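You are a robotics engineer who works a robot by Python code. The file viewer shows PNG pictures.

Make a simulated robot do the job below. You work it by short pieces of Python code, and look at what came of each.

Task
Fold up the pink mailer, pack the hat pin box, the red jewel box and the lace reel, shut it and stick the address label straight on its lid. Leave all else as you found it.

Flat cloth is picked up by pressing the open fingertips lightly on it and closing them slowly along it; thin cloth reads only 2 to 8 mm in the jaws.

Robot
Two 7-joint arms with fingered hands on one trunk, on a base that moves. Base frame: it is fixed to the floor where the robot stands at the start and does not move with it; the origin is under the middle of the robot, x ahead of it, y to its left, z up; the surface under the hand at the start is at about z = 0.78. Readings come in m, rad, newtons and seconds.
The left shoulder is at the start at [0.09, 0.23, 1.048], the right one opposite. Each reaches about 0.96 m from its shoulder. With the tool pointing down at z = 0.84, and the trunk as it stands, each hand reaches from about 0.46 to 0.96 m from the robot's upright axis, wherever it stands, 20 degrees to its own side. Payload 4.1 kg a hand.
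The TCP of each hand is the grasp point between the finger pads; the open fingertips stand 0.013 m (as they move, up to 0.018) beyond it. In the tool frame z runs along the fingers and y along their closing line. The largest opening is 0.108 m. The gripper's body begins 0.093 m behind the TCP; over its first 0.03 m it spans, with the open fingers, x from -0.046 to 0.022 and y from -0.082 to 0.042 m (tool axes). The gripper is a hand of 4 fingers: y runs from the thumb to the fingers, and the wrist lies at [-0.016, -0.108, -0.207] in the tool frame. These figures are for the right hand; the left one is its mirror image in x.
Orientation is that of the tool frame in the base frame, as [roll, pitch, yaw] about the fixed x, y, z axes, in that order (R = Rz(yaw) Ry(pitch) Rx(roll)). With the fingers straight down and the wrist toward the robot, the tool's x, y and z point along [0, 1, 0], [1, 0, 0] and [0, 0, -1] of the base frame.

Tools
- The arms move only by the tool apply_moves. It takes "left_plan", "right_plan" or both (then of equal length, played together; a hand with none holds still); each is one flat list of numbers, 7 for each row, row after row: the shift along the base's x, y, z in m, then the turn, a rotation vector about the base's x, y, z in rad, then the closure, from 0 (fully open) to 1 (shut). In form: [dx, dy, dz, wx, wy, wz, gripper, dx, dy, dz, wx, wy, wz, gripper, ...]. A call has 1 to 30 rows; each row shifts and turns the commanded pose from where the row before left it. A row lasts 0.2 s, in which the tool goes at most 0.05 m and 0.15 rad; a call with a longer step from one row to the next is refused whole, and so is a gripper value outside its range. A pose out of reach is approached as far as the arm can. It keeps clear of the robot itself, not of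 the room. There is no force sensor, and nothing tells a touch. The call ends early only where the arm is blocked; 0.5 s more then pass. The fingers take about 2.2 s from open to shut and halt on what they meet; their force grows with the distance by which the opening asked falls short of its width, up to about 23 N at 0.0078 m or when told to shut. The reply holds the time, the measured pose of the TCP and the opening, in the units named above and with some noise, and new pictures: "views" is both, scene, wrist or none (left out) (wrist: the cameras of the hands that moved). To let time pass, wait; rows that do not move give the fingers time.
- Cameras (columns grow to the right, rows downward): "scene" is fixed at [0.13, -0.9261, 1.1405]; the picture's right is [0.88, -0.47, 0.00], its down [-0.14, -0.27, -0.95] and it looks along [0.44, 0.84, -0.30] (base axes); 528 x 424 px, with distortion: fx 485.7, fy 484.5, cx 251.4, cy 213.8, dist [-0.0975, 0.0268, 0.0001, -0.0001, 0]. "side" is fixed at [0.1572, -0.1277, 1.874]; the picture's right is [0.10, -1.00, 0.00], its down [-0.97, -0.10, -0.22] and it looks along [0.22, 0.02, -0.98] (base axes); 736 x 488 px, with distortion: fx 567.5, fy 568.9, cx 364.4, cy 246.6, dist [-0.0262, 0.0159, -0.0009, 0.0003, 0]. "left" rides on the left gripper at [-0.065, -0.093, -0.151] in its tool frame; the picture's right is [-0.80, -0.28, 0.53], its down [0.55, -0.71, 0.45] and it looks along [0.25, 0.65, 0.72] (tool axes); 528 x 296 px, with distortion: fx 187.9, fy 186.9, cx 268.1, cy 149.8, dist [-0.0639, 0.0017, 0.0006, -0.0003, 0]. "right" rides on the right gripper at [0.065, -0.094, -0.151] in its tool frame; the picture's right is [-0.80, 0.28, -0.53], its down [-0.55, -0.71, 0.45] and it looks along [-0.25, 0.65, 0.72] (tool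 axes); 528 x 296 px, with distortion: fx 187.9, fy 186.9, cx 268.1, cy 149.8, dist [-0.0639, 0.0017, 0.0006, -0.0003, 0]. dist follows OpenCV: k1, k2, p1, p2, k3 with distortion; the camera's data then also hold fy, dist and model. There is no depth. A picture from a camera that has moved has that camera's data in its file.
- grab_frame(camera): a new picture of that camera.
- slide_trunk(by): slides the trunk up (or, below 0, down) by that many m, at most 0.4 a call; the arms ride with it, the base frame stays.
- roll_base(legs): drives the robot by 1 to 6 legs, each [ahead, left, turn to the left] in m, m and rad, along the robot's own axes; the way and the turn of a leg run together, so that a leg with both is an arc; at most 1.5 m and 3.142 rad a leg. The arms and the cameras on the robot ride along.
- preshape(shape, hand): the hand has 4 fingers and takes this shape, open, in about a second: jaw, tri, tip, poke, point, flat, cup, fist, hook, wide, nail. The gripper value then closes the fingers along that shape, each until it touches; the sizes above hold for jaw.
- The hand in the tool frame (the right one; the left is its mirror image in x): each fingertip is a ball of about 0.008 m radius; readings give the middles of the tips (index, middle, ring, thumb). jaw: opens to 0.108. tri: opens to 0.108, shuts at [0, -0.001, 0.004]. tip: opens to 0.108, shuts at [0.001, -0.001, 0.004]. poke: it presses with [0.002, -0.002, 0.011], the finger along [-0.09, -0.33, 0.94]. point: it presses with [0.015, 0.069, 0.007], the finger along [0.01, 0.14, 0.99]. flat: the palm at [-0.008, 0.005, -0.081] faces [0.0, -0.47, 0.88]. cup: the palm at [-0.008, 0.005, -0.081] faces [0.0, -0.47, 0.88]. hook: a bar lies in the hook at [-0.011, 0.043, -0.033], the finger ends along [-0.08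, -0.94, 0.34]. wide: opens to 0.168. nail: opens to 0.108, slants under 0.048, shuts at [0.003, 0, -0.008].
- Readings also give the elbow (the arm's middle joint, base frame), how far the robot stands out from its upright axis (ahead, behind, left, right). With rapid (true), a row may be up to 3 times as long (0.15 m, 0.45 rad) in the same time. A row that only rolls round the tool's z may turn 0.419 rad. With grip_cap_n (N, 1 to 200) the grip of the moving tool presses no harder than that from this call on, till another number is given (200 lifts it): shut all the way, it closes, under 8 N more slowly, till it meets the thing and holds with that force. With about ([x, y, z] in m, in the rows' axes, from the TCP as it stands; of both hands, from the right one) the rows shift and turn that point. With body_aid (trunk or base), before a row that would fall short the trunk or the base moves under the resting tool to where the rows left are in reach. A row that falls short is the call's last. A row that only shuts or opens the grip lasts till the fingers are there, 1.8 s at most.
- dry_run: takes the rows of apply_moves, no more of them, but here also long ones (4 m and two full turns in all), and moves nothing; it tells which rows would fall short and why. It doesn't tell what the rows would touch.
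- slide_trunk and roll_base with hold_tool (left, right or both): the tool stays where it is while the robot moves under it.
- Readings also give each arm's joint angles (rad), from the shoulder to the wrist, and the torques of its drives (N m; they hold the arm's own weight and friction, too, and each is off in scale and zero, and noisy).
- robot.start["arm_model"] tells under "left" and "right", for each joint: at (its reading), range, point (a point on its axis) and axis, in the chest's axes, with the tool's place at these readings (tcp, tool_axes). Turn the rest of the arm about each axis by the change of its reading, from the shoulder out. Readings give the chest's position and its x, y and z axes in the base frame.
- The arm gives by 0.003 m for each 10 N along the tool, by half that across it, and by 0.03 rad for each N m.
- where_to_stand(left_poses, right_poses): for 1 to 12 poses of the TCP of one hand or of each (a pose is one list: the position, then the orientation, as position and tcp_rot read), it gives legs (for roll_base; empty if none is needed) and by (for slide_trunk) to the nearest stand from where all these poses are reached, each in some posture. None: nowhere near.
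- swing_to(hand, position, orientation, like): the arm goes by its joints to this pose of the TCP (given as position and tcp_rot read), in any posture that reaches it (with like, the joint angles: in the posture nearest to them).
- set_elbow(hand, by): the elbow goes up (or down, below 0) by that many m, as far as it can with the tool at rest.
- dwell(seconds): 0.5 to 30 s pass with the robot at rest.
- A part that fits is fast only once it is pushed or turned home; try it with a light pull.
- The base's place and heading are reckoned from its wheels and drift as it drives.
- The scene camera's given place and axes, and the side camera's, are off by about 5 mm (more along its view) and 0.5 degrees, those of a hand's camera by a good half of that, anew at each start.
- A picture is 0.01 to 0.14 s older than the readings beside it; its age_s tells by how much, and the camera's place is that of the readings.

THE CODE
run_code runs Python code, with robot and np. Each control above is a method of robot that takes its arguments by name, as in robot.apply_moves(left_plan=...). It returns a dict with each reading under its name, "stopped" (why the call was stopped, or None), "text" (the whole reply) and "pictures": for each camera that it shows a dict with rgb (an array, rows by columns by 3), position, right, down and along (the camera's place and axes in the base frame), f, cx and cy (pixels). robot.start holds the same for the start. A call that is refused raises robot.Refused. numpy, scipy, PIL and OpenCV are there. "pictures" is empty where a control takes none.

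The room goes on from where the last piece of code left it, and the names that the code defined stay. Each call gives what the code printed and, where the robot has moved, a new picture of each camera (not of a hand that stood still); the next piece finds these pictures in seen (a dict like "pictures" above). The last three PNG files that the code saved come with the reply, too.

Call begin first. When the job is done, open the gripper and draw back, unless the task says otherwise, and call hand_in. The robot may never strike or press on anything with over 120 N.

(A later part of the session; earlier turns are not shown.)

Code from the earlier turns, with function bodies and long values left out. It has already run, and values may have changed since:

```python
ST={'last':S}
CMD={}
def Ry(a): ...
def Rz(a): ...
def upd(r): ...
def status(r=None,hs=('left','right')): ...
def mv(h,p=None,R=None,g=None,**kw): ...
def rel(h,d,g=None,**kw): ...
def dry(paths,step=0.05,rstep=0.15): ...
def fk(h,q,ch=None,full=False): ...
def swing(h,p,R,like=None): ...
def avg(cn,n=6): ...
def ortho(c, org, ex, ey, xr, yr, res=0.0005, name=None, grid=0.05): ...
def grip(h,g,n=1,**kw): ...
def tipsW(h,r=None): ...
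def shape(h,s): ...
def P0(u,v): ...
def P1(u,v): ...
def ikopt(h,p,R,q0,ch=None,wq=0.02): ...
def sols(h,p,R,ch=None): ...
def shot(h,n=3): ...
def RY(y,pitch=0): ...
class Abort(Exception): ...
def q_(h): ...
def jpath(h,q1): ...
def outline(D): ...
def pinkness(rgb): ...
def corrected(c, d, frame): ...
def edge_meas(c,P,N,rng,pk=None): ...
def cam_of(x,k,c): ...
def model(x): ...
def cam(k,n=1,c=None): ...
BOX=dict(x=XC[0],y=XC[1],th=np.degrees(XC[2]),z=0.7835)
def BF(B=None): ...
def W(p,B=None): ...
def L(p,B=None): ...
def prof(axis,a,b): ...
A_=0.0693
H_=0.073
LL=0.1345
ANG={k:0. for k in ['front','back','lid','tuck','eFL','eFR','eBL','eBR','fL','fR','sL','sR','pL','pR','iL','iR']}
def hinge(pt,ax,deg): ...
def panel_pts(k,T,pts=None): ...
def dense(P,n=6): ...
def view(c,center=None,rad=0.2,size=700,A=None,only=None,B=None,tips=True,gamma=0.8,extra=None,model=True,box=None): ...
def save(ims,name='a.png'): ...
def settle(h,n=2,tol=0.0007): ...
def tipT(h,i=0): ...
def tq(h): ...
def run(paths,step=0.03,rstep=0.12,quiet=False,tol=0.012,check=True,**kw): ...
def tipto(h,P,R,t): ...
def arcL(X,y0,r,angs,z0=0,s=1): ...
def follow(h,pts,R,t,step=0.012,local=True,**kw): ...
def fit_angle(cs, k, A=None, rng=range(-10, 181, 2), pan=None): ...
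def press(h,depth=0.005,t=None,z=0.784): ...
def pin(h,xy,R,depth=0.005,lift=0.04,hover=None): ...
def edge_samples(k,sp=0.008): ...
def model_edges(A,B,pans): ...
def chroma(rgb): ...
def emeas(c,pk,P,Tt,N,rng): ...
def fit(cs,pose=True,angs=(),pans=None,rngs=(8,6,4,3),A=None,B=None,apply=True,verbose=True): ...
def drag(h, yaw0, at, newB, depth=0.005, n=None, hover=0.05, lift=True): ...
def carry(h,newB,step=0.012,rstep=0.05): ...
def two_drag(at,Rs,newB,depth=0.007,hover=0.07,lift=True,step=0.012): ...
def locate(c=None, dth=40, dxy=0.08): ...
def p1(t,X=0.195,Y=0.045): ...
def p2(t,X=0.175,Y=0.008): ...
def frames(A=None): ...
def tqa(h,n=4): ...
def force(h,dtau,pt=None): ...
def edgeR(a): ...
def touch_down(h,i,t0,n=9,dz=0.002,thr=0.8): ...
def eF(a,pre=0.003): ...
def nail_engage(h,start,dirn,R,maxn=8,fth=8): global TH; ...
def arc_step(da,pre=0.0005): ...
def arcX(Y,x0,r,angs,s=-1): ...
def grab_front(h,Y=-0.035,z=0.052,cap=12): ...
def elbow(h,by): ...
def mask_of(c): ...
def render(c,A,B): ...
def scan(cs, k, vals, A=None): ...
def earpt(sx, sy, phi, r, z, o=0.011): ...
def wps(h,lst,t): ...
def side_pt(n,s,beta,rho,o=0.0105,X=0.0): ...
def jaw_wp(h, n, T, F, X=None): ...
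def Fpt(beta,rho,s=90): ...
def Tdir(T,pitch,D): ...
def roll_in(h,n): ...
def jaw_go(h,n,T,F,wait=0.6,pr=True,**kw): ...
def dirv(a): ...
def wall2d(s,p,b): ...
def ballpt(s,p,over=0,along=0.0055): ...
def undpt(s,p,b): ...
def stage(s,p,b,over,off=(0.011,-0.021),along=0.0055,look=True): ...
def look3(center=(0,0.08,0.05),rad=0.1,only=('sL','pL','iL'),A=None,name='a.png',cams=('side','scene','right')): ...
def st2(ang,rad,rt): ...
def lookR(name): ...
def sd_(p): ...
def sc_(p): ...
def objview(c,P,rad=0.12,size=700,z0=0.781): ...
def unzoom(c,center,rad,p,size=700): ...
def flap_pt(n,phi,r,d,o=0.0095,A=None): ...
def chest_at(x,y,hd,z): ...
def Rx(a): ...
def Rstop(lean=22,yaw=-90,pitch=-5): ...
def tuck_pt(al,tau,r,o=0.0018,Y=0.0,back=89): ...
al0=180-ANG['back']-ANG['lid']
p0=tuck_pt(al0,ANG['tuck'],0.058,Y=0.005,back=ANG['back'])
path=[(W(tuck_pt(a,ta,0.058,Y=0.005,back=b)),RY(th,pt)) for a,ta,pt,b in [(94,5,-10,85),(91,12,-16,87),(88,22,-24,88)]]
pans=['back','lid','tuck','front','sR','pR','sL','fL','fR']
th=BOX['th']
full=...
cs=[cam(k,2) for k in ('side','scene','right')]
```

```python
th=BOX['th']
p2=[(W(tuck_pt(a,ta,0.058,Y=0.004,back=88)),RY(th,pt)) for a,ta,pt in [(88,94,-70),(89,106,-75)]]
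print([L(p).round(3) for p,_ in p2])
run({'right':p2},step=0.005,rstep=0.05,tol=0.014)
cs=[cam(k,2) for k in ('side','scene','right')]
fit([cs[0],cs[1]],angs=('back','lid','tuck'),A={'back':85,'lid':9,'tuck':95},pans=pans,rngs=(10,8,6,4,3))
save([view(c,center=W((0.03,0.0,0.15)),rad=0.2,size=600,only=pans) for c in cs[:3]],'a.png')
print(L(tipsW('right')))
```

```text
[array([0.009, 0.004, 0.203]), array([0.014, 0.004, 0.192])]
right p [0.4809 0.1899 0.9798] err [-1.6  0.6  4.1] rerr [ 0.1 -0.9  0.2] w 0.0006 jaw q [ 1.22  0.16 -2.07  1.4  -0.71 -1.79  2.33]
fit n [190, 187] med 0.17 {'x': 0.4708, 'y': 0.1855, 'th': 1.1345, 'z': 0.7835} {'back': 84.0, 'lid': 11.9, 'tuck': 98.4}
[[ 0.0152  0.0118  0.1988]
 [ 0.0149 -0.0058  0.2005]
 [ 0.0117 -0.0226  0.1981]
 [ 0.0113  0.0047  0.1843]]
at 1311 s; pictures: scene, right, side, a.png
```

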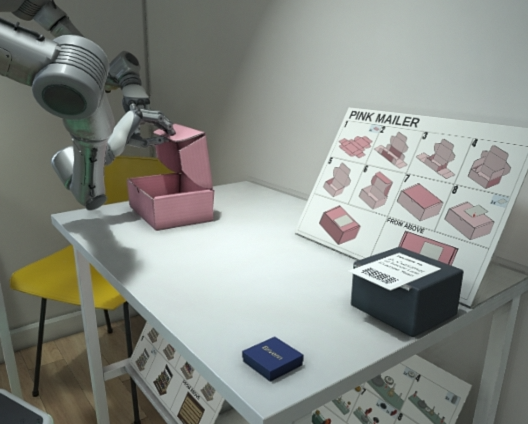

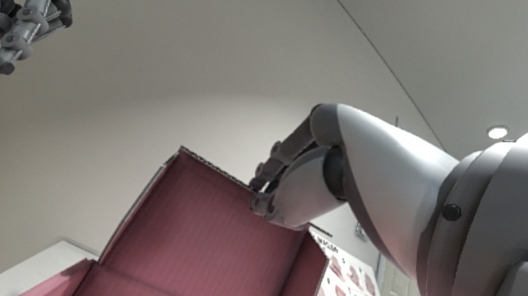

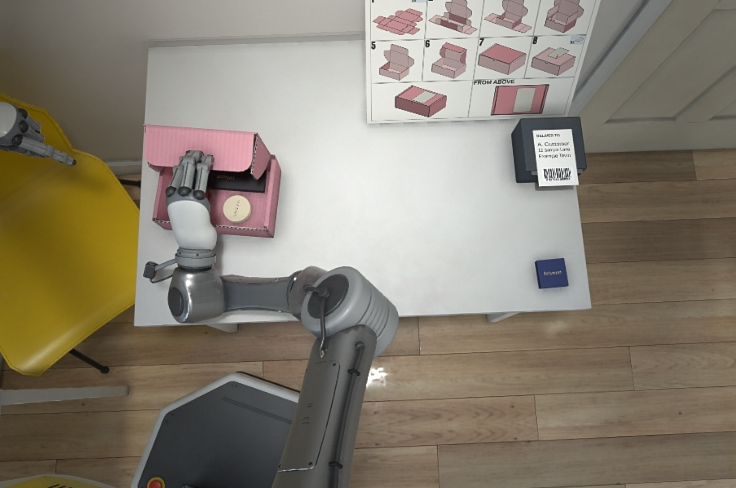

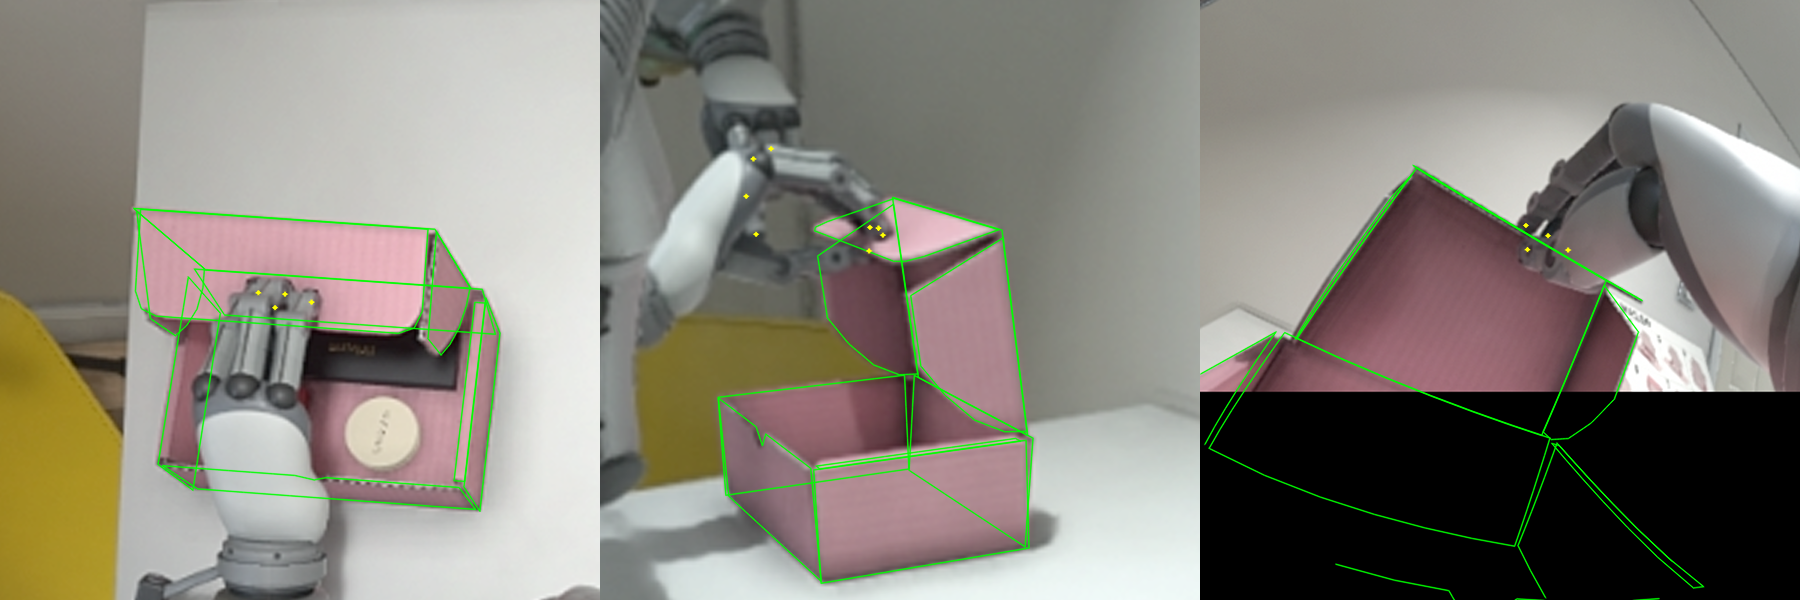

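```python
th=BOX['th']
p3=[(W(tuck_pt(a,ta,0.058,Y=0.004,back=87)),RY(th,pt)) for a,ta,pt in [(88,94,-70),(88,80,-62),(88,66,-54)]]
run({'right':p3},step=0.006,rstep=0.06,tol=0.014)
grip('right',0.55,1); upd(robot.dwell(seconds=0.5))
R=CMD['right'][1]
rel('right',-R[:,2]*0.05,step=0.015)
run({'right':[(W((-0.06,0.0,0.29)),RY(th,-25))]})
cs=[cam(k,2) for k in ('side','scene','right')]
fit([cs[0],cs[1]],angs=('back','lid','tuck'),A={'back':85,'lid':5,'tuck':58},pans=pans,rngs=(10,8,6,4,3))
save([view(c,center=W((0.03,0.0,0.15)),rad=0.2,size=600,only=pans) for c in cs[:3]],'a.png')
```

```text
right p [0.4864 0.191  1.0136] err [ 0.4  1.2 -0.6] rerr [-0.2 -0.2  0. ] w 0.0001 jaw q [ 1.28  0.3  -1.84  1.74 -0.43 -1.6   2.06]
right p [0.4464 0.1903 1.041 ] err [ 0.8  1.3 -2.6] rerr [-0.1 -0.1  0. ] w 0.0481 jaw q [ 1.29  0.33 -1.83  1.9  -0.42 -1.72  2.  ]
right p [0.4114 0.1866 1.0732] err [ 0.6  2.3 -0.3] rerr [0.2 0.2 0.1] w 0.0481 jaw q [ 1.35  0.41 -1.52  2.17  0.22 -1.71  1.79]
fit n [166, 162] med 0.14 {'x': 0.4698, 'y': 0.1851, 'th': 0.2414, 'z': 0.7835} {'back': 87.3, 'lid': 3.7, 'tuck': 58.1}
at 1319 s; pictures: scene, right, side, a.png
```

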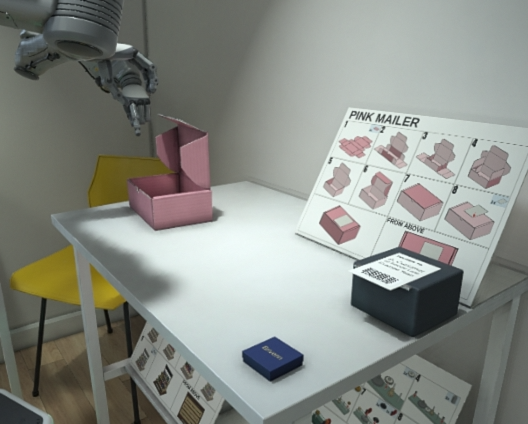

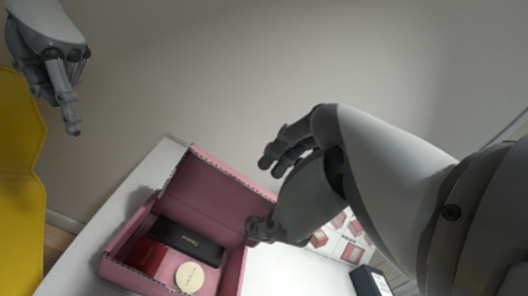

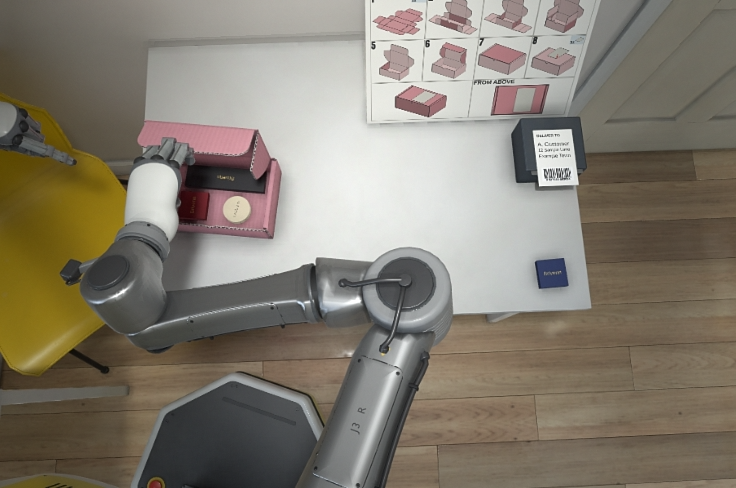

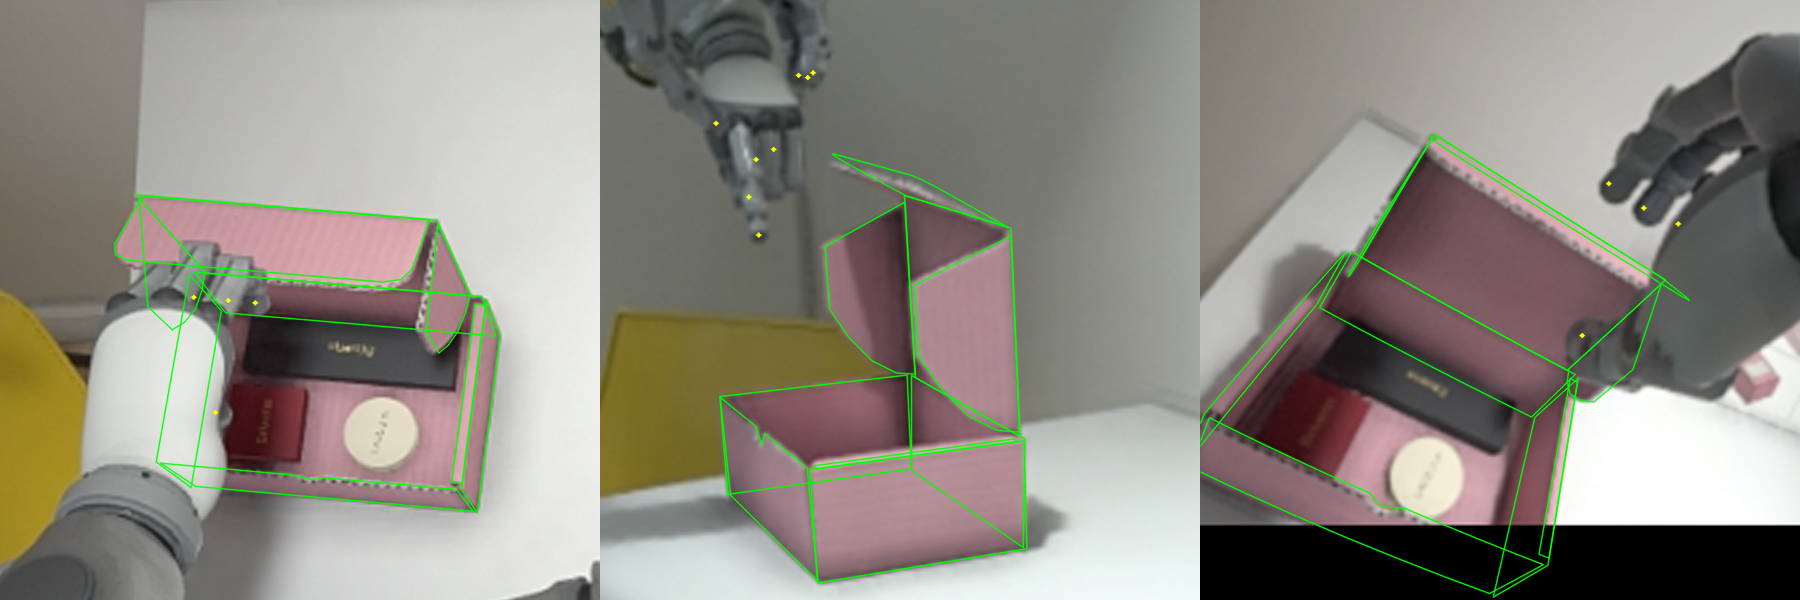

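```python
fit([cs[0],cs[1],cs[2]],angs=('back','lid','tuck'),A={'tuck':65},pans=pans,rngs=(4,3,2))
shape('left','jaw')
tl=np.array(ST['last']['left_fingertips']); print(tl)
Rs=Rstop(20,-83,-3)
tipsrel=(Rz(-BOX['th'])@Rs@np.array([[-0.009,0.061,0.004],[0.01,0.062,0.004],[0.028,0.062,0],[0.007,-0.061,0.002]]).T).T; print(tipsrel.round(4))
path=[(W((0.10,0.25,0.12)),Rstop(12,-85,-5)),(W((0.125,0.17,0.08)),Rs),(W((0.115,0.035,0.055)),Rs)]
dry({'left':path+[(W((0.088,0.035,0.047)),Rs)]})
```

```text
fit n [141, 144, 95] med 0.11 {'x': 0.4696, 'y': 0.185, 'th': 0.4691, 'z': 0.7835} {'back': 87.2, 'lid': 3.8, 'tuck': 57.8}
[[-0.0089  0.062   0.0039]
 [ 0.0104  0.0616  0.0035]
 [ 0.0273  0.0614  0.0008]
 [ 0.008  -0.0608  0.002 ]]
[[-0.0017 -0.0618 -0.0002]
 [ 0.0162 -0.0604 -0.0067]
 [ 0.0343 -0.058  -0.009 ]
 [-0.0022  0.0612 -0.0047]]
every row is in reach
left fingertips at the last pose, as now bent (base frame): [[0.558, 0.158, 0.83], [0.575, 0.159, 0.823], [0.592, 0.162, 0.82], [0.556, 0.281, 0.825]]
at 1320 s; pictures: scene, left, side
```

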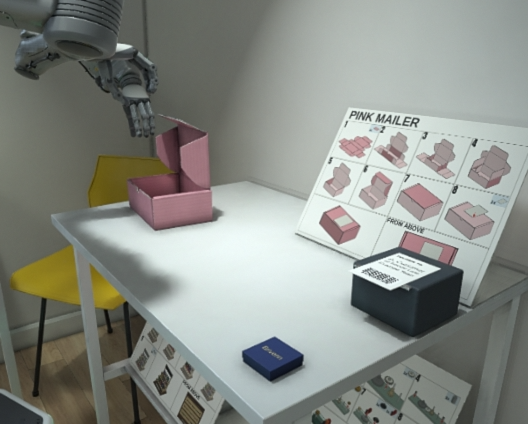

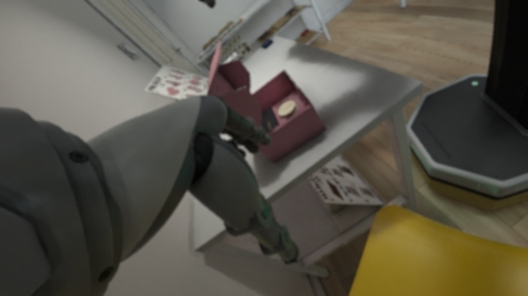

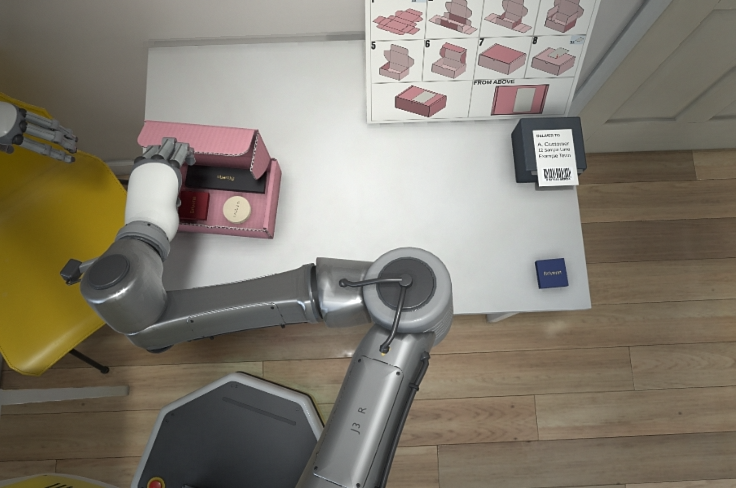

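```python
run({'left':path[:2]})
p,R,P,A=fk('left',q_('left'),None,True); print(L(P[3]).round(3),L(P[5]).round(3))
run({'left':path[2:]},step=0.02)
p,R,P,A=fk('left',q_('left'),None,True); print(L(P[3]).round(3),L(P[5]).round(3))
cs=[cam(k,2) for k in ('side','scene','left')]
save([view(c,center=W((0.07,0.03,0.1)),rad=0.2,size=600,only=pans) for c in cs[:3]],'a.png')
```

```text
left p [0.5944 0.3538 0.863 ] err [ 1.2 -2.2 -0.5] rerr [-0.  -0.1 -0.3] w 0.1053 jaw q [ 1.2   0.72 -2.19  0.46  0.09  1.33  1.49]
[-0.12   0.312  0.396] [0.194 0.289 0.271]
left p [0.5854 0.2186 0.8377] err [ 1.1 -2.3 -0.8] rerr [-0.  -0.1 -0.3] w 0.1053 jaw q [ 1.22  0.53 -2.15  0.45  0.06  1.18  1.61]
[-0.113  0.24   0.375] [0.187 0.154 0.244]
at 1325 s; pictures: scene, left, side, a.png
```

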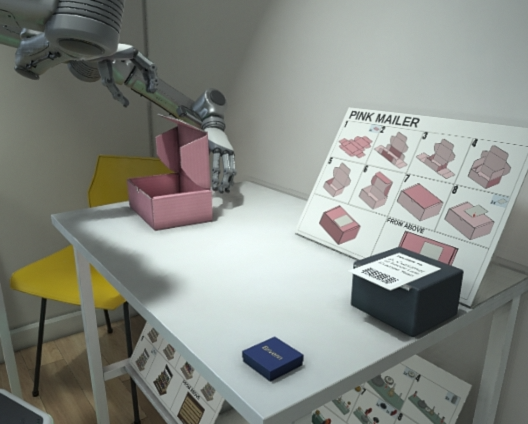

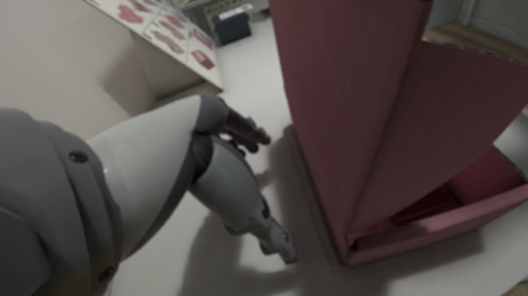

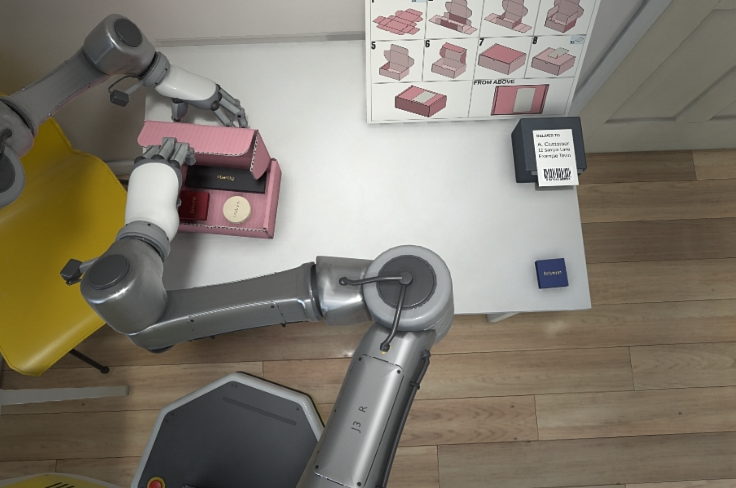

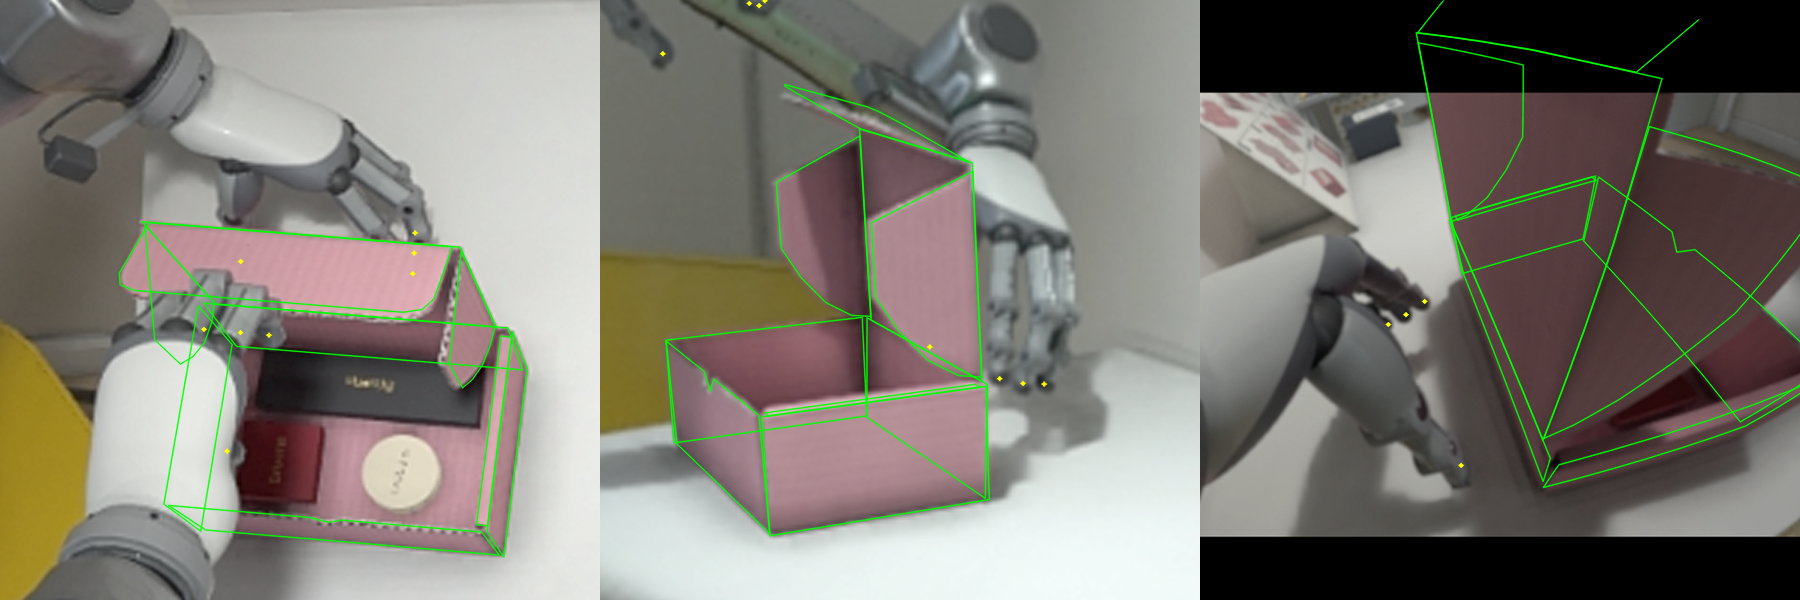

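```python
mv('left',W((0.087,0.033,0.047)),Rs,step=0.008); settle('left')
print(L(tipsW('left')).round(4))
grip('right',0.3,1,grip_cap_n=200)
tr=np.mean([np.array(upd(robot.dwell(seconds=0.5))['right_fingertips']) for i in range(3)],0); print(tr.round(4))
TH=tr[3].copy()
def thumb_wp(al,tau,r,pt,o=0.0106,Y=0.006,back=87):
    R=RY(BOX['th'],pt); return (W(tuck_pt(al,tau,r,o=o,Y=Y,back=back))-R@TH,R)
w=thumb_wp(89,61,0.055,0,o=0.035)
run({'right':[(CMD['right'][0]+[0,0,0.01],RY(BOX['th'],-10)),(w[0]+[0,0,0.02],w[1]),thumb_wp(89,61,0.055,0,o=0.018)]},step=0.02)
settle('right')
cs=[cam(k,2) for k in ('side','scene','right')]
fit([cs[0],cs[1]],angs=('back','lid'),pans=['back','lid','front','sR','pR','sL','fL','fR'],rngs=(6,4,3))
save([view(c,center=W((0.03,0.0,0.16)),rad=0.17,size=600,only=pans,A={'tuck':62}) for c in cs[:3]],'a.png')
print(L(tipsW('right')).round(4))
```

```text
left p [0.5589 0.2167 0.8294] err [ 2.6 -2.  -1.1] rerr [-0.   0.  -0.2] w 0.1053 jaw q [ 1.25  0.64 -2.09  0.74 -0.01  1.    1.61]
[[ 0.0846 -0.0289  0.0475]
 [ 0.1026 -0.0261  0.0413]
 [ 0.1193 -0.0237  0.0381]
 [ 0.0843  0.0949  0.0425]]
[[ 0.0091  0.0454  0.0031]
 [-0.0091  0.0452  0.0036]
 [-0.0268  0.0461  0.0004]
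 [-0.0056 -0.0454  0.0033]]
right p [0.5491 0.1952 1.0342] err [ 3.5 -2.  -1.7] rerr [-0.3 -0.   0.2] w 0.0767 jaw q [ 1.45  0.28 -1.33  1.52  0.81 -1.34  1.37]
fit n [120, 159] med 0.18 {'x': 0.4698, 'y': 0.185, 'th': 0.4096, 'z': 0.7835} {'back': 87.1, 'lid': 4.0}
[[ 0.1197  0.0232  0.2493]
 [ 0.1194  0.005   0.2488]
 [ 0.1202 -0.0127  0.252 ]
 [ 0.0288  0.009   0.2493]]
at 1336 s; pictures: scene, right, left, side, a.png
```

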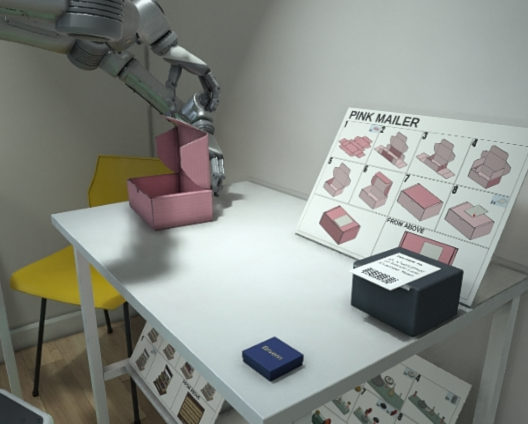

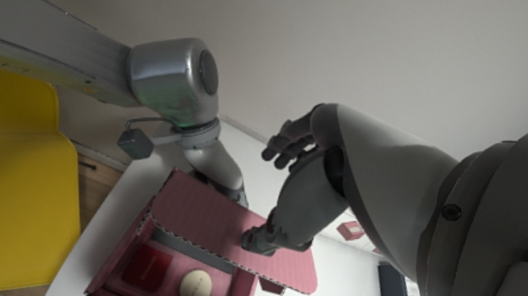

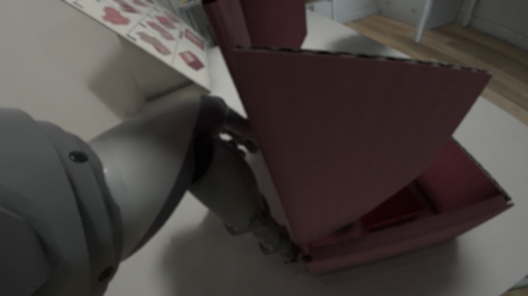

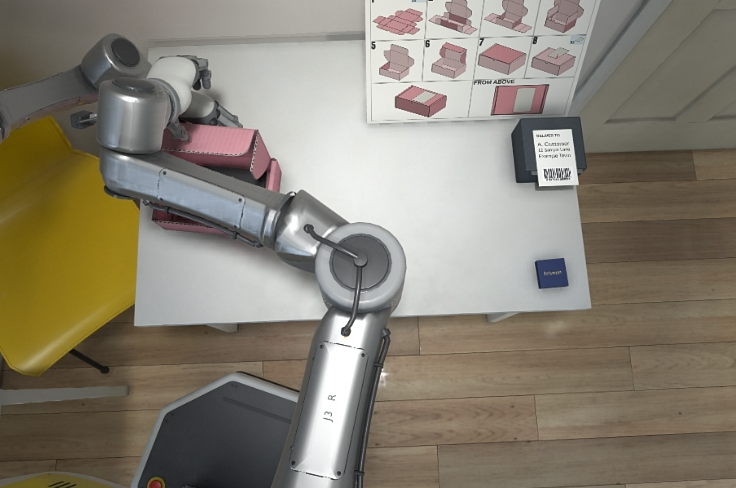

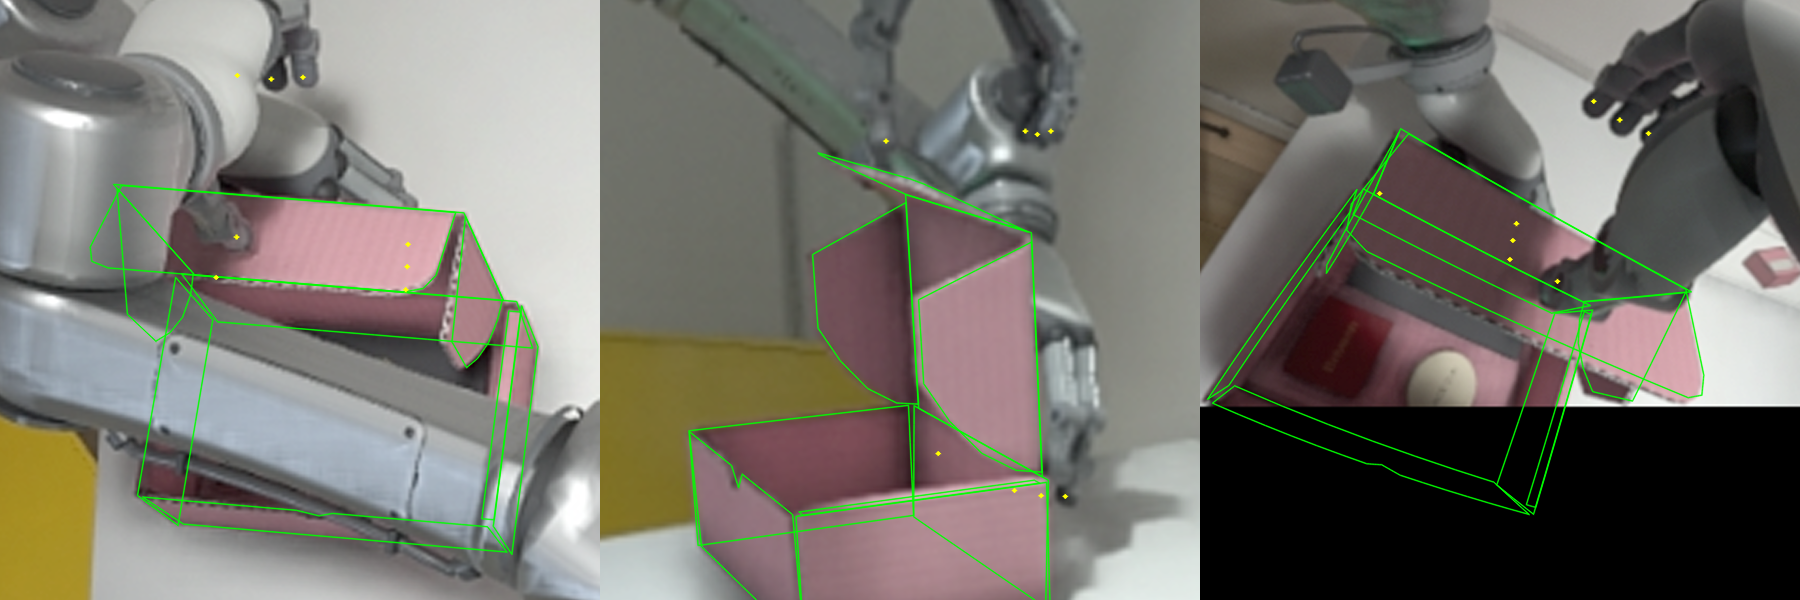

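```python
path=[thumb_wp(*a) for a in [(89,66,0.055,0),(87,76,0.054,0),(81,84,0.053,0),(70,90,0.052,-2)]]
run({'right':path},step=0.006,rstep=0.05)
cs=[cam(k,2) for k in ('side','scene','right','left')]
fit([cs[0],cs[1]],angs=('back','lid','tuck'),A={'back':87,'lid':23,'tuck':86},pans=pans,rngs=(8,6,4,3))
print('alpha',180-ANG['back']-ANG['lid'])
save([view(c,center=W((0.01,0.0,0.12)),rad=0.17,size=600,only=pans) for c in cs[:3]],'a.png')
print(L(tipsW('right')).round(4)); print(L(tipsW('left')).round(4))
```

```text
right p [0.4874 0.1996 0.9806] err [-2.2  2.9  0.8] rerr [-0.2  0.1 -0.3] w 0.0754 jaw q [ 1.33  0.3  -1.41  1.72  0.64 -1.42  1.55]
fit n [107, 185] med 0.18 {'x': 0.47, 'y': 0.1856, 'th': 0.3593, 'z': 0.7835} {'back': 90.2, 'lid': 19.7, 'tuck': 86.8}
alpha 70.07601287029522
[[ 0.063   0.0228  0.1955]
 [ 0.0628  0.0046  0.1951]
 [ 0.0635 -0.0131  0.1984]
 [-0.0278  0.0084  0.1923]]
[[ 0.084  -0.0293  0.0476]
 [ 0.1021 -0.0264  0.0414]
 [ 0.1187 -0.024   0.0381]
 [ 0.0836  0.0946  0.0426]]
at 1340 s; pictures: scene, right, side, a.png
```

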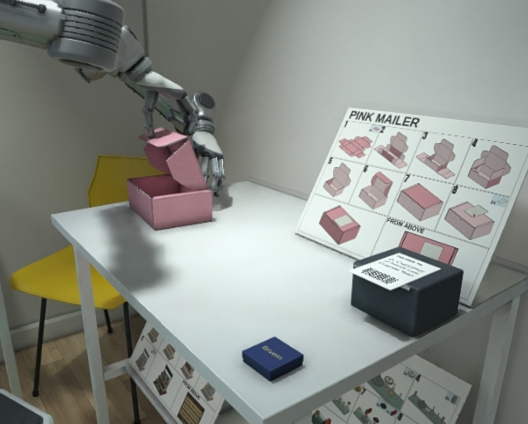

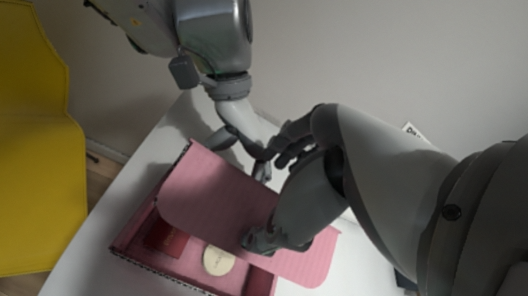

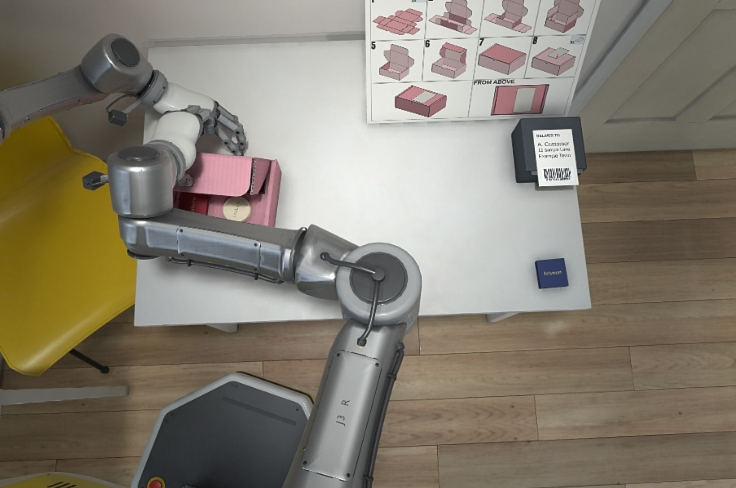

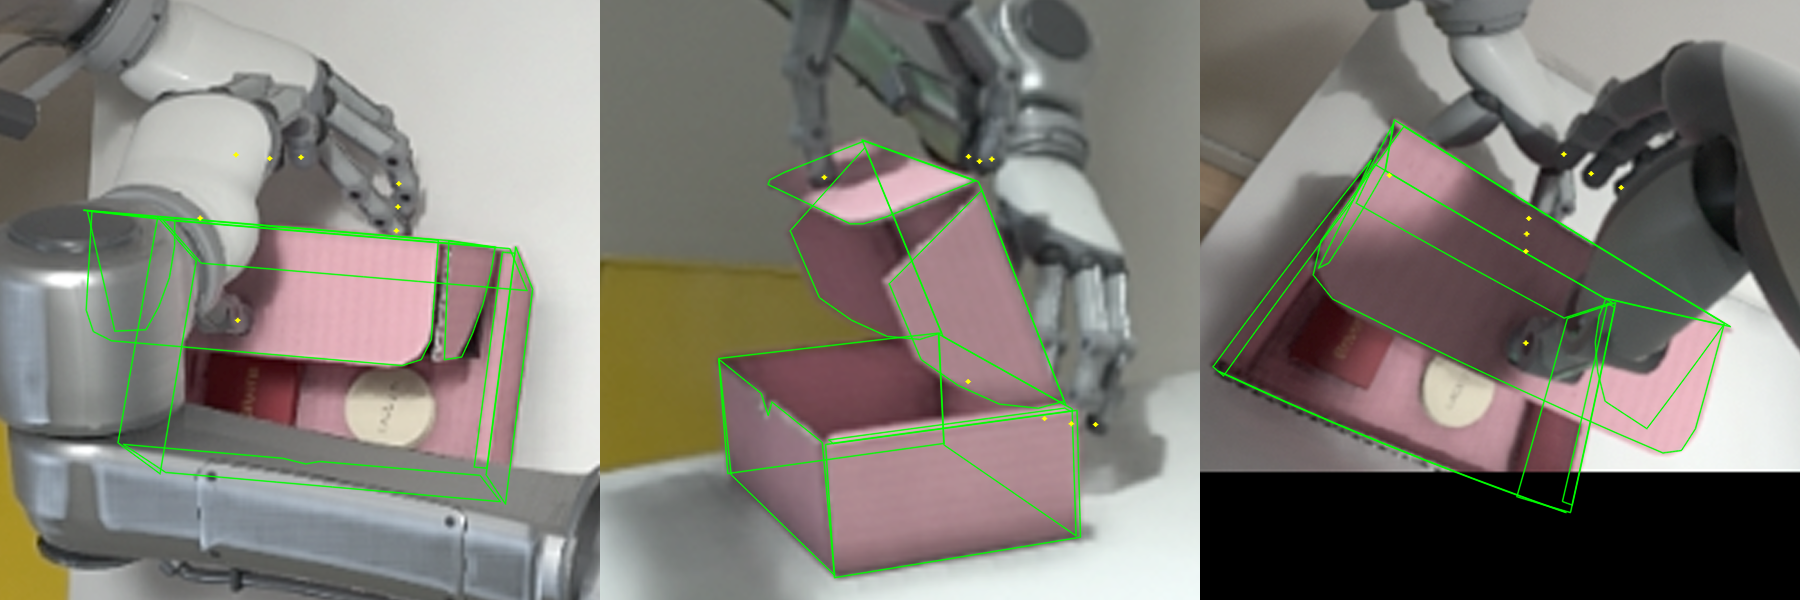

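```python
path=[thumb_wp(*a,back=89) for a in [(62,92,0.051,-4),(55,94,0.050,-6),(48,97,0.049,-8)]]
run({'right':path},step=0.006,rstep=0.05)
cs=[cam(k,2) for k in ('side','scene','right','left')]
fit([cs[0],cs[1]],angs=('back','lid','tuck'),A={'back':89,'lid':43,'tuck':93},pans=pans,rngs=(8,6,4,3))
print('alpha',180-ANG['back']-ANG['lid'])
save([view(c,center=W((-0.01,0.0,0.1)),rad=0.15,size=600,only=pans) for c in cs[:3]],'a.png')
save([view(cs[3],center=W((0.0,0.1,0.08)),rad=0.1,size=600,model=False,gamma=0.6),view(cs[1],center=W((0.0,-0.1,0.08)),rad=0.1,size=600,model=False),view(cs[0],center=W((0.0,-0.1,0.08)),rad=0.1,size=600,model=False)],'b.png')
print(L(tipsW('right')).round(4)); print(L(tipsW('left')).round(4))
```

```text
right p [0.451  0.2006 0.936 ] err [-3.8  3.5 -0. ] rerr [-0.3  0.1 -0.2] w 0.0755 jaw q [ 1.24  0.3  -1.52  1.82  0.4  -1.45  1.68]
fit n [100, 184] med 0.13 {'x': 0.4696, 'y': 0.1856, 'th': 0.3808, 'z': 0.7835} {'back': 90.2, 'lid': 40.5, 'tuck': 90.3}
alpha 49.28952421583921
[[ 0.0269  0.024   0.1556]
 [ 0.0267  0.0058  0.1552]
 [ 0.0271 -0.0118  0.1586]
 [-0.0632  0.0106  0.1436]]
[[ 0.0846 -0.0294  0.0473]
 [ 0.1026 -0.0266  0.0411]
 [ 0.1193 -0.0241  0.0379]
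 [ 0.0842  0.0945  0.0423]]
at 1342 s; pictures: scene, right, side, a.png, b.png
```

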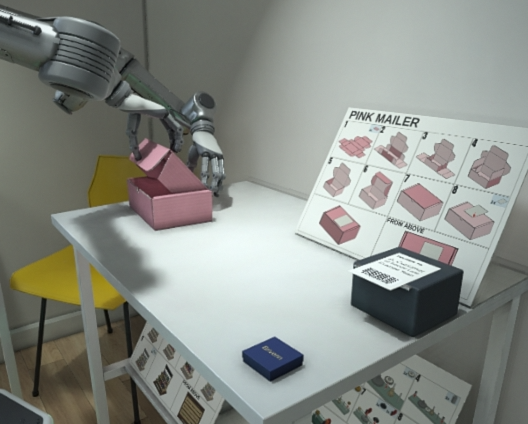

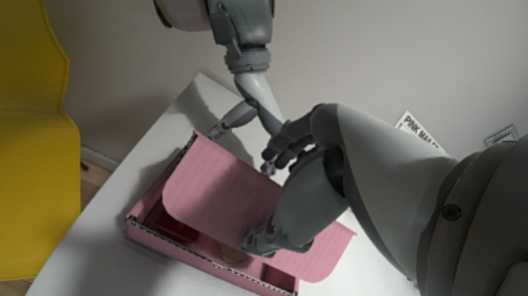

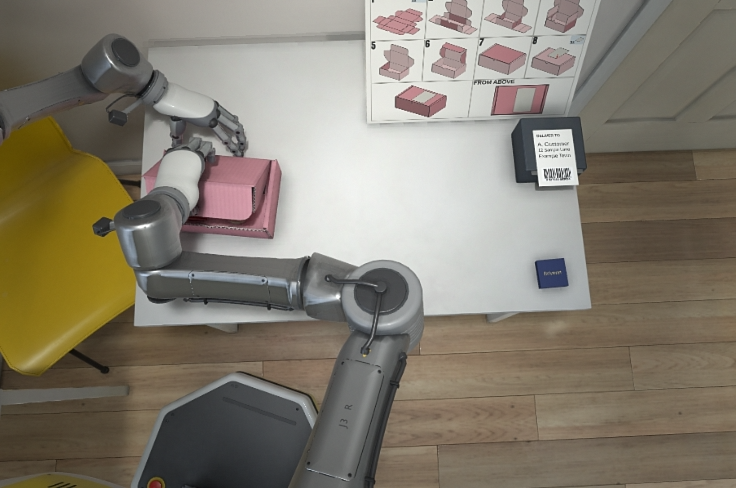

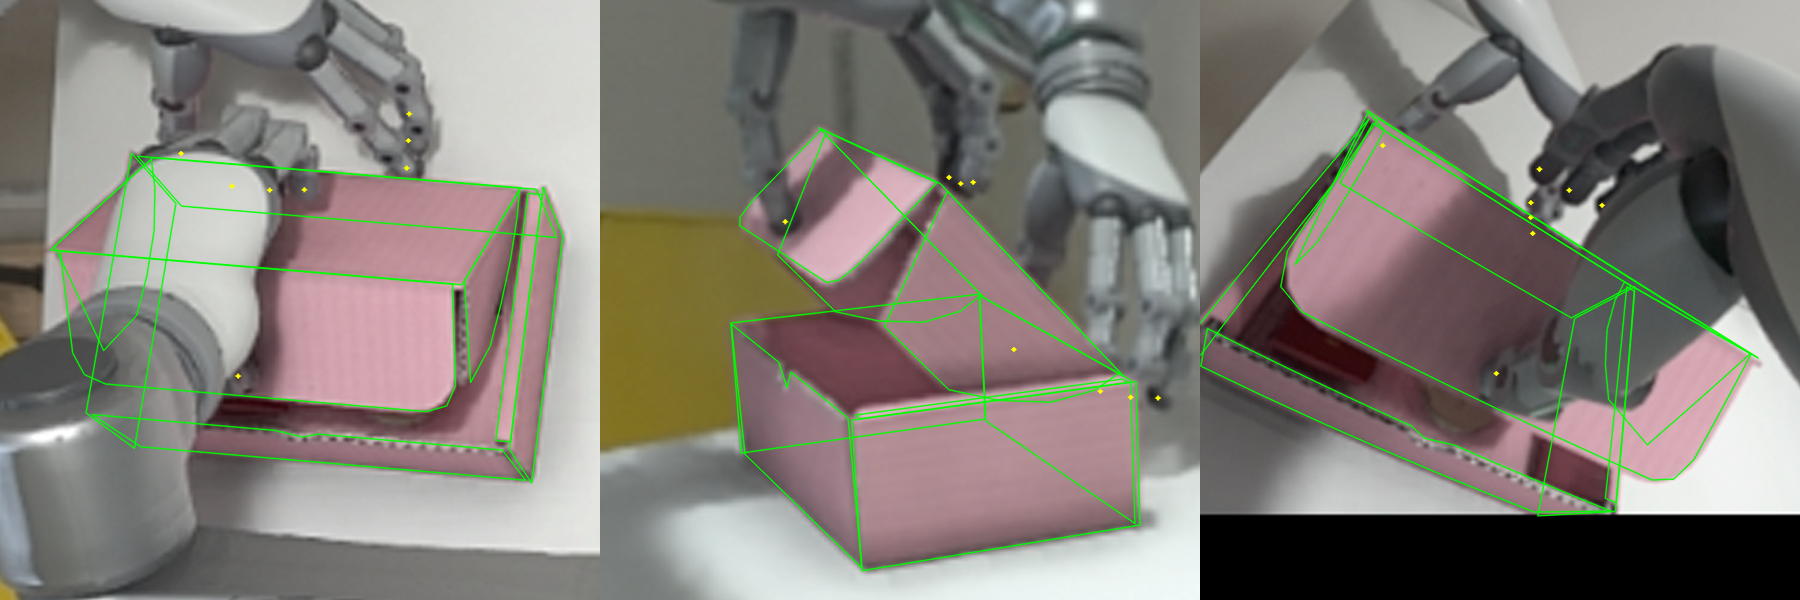

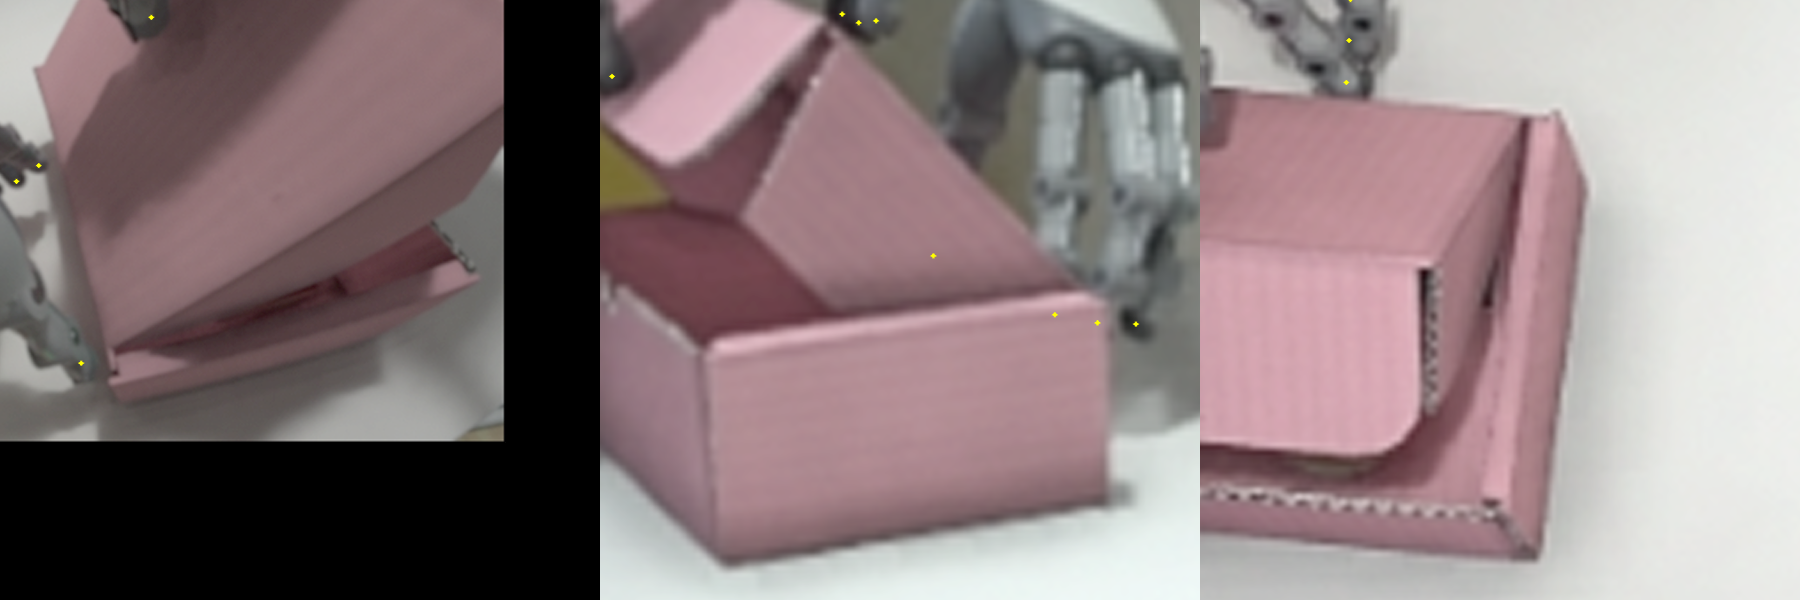

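```python
def thumb_state():
    P=L(np.mean([tipsW('right',upd(robot.dwell(seconds=0.5)))[3] for i in range(2)],0))
    T=frames()['tuck']; q=(P-T[:3,3])@T[:3,:3]
    tip=panel_pts('tuck',frames(),[(0.344,0,0)])[0]
    print('thumb',P.round(4),'r %.4f o %.4f'%(q[0]-(A_+H_+LL),-q[2]),'alpha %.1f tau %.1f'%(180-ANG['back']-ANG['lid'],ANG['tuck']),'tuck tip',tip.round(4))
    return P
P=thumb_state()
offs=L(CMD['right'][0]+CMD['right'][1]@TH)-P; print(offs)
def thumb_wp2(al,tau,r,pt,Y=0.007,back=90,o=0.0055):
    R=RY(BOX['th'],pt); return (W(tuck_pt(al,tau,r,o=o,Y=Y,back=back)+offs)-R@TH,R)
path=[thumb_wp2(*a) for a in [(44,97,0.052,-10),(39,102,0.051,-12),(34,105,0.050,-14)]]
print([L(p+R@TH).round(4) for p,R in path])
run({'right':path},step=0.005,rstep=0.05)
cs=[cam(k,2) for k in ('side','scene','right','left')]
fit([cs[0],cs[1]],angs=('back','lid','tuck'),A={'back':90,'lid':56,'tuck':103},pans=pans,rngs=(6,4,3))
P=thumb_state()
save([view(c,center=W((-0.03,0.0,0.09)),rad=0.14,size=600,only=pans) for c in cs[:3]],'a.png')
save([view(cs[2],center=W((-0.06,0.03,0.08)),rad=0.08,size=600,model=False,gamma=0.6),view(cs[1],center=W((-0.05,-0.05,0.09)),rad=0.08,size=600,model=False),view(cs[0],center=W((-0.05,-0.05,0.08)),rad=0.08,size=600,model=False)],'b.png')
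print(L(tipsW('right')).round(4)); print(L(tipsW('left')).round(4))
```

```text
thumb [-0.0629  0.0106  0.1438] r 0.0538 o 0.0055 alpha 49.3 tau 90.3 tuck tip [-0.0694  0.      0.1308]
[ 0.0037 -0.0045 -0.0009]
[array([-0.0594,  0.0025,  0.1274]), array([-0.0596,  0.0025,  0.1138]), array([-0.06  ,  0.0025,  0.1019])]
right p [0.4495 0.1953 0.8999] err [-3.3  1.7  0.3] rerr [-0.5  0.1 -0.4] w 0.0766 jaw q [ 1.17  0.29 -1.61  1.78  0.2  -1.43  1.76]
fit n [129, 198] med 0.18 {'x': 0.4771, 'y': 0.1843, 'th': 1.3004, 'z': 0.7835} {'back': 90.1, 'lid': 55.0, 'tuck': 95.3}
thumb [-0.071   0.0079  0.1028] r 0.0559 o 0.0026 alpha 35.0 tau 95.3 tuck tip [-0.0743  0.      0.0917]
[[ 0.0175  0.0199  0.1241]
 [ 0.017   0.0017  0.1237]
 [ 0.0168 -0.016   0.1272]
 [-0.071   0.0079  0.1028]]
[[ 0.0779 -0.0277  0.0469]
 [ 0.0949 -0.0265  0.0411]
 [ 0.1116 -0.0243  0.0379]
 [ 0.0778  0.0917  0.0427]]
at 1346 s; pictures: scene, right, side, a.png, b.png
```

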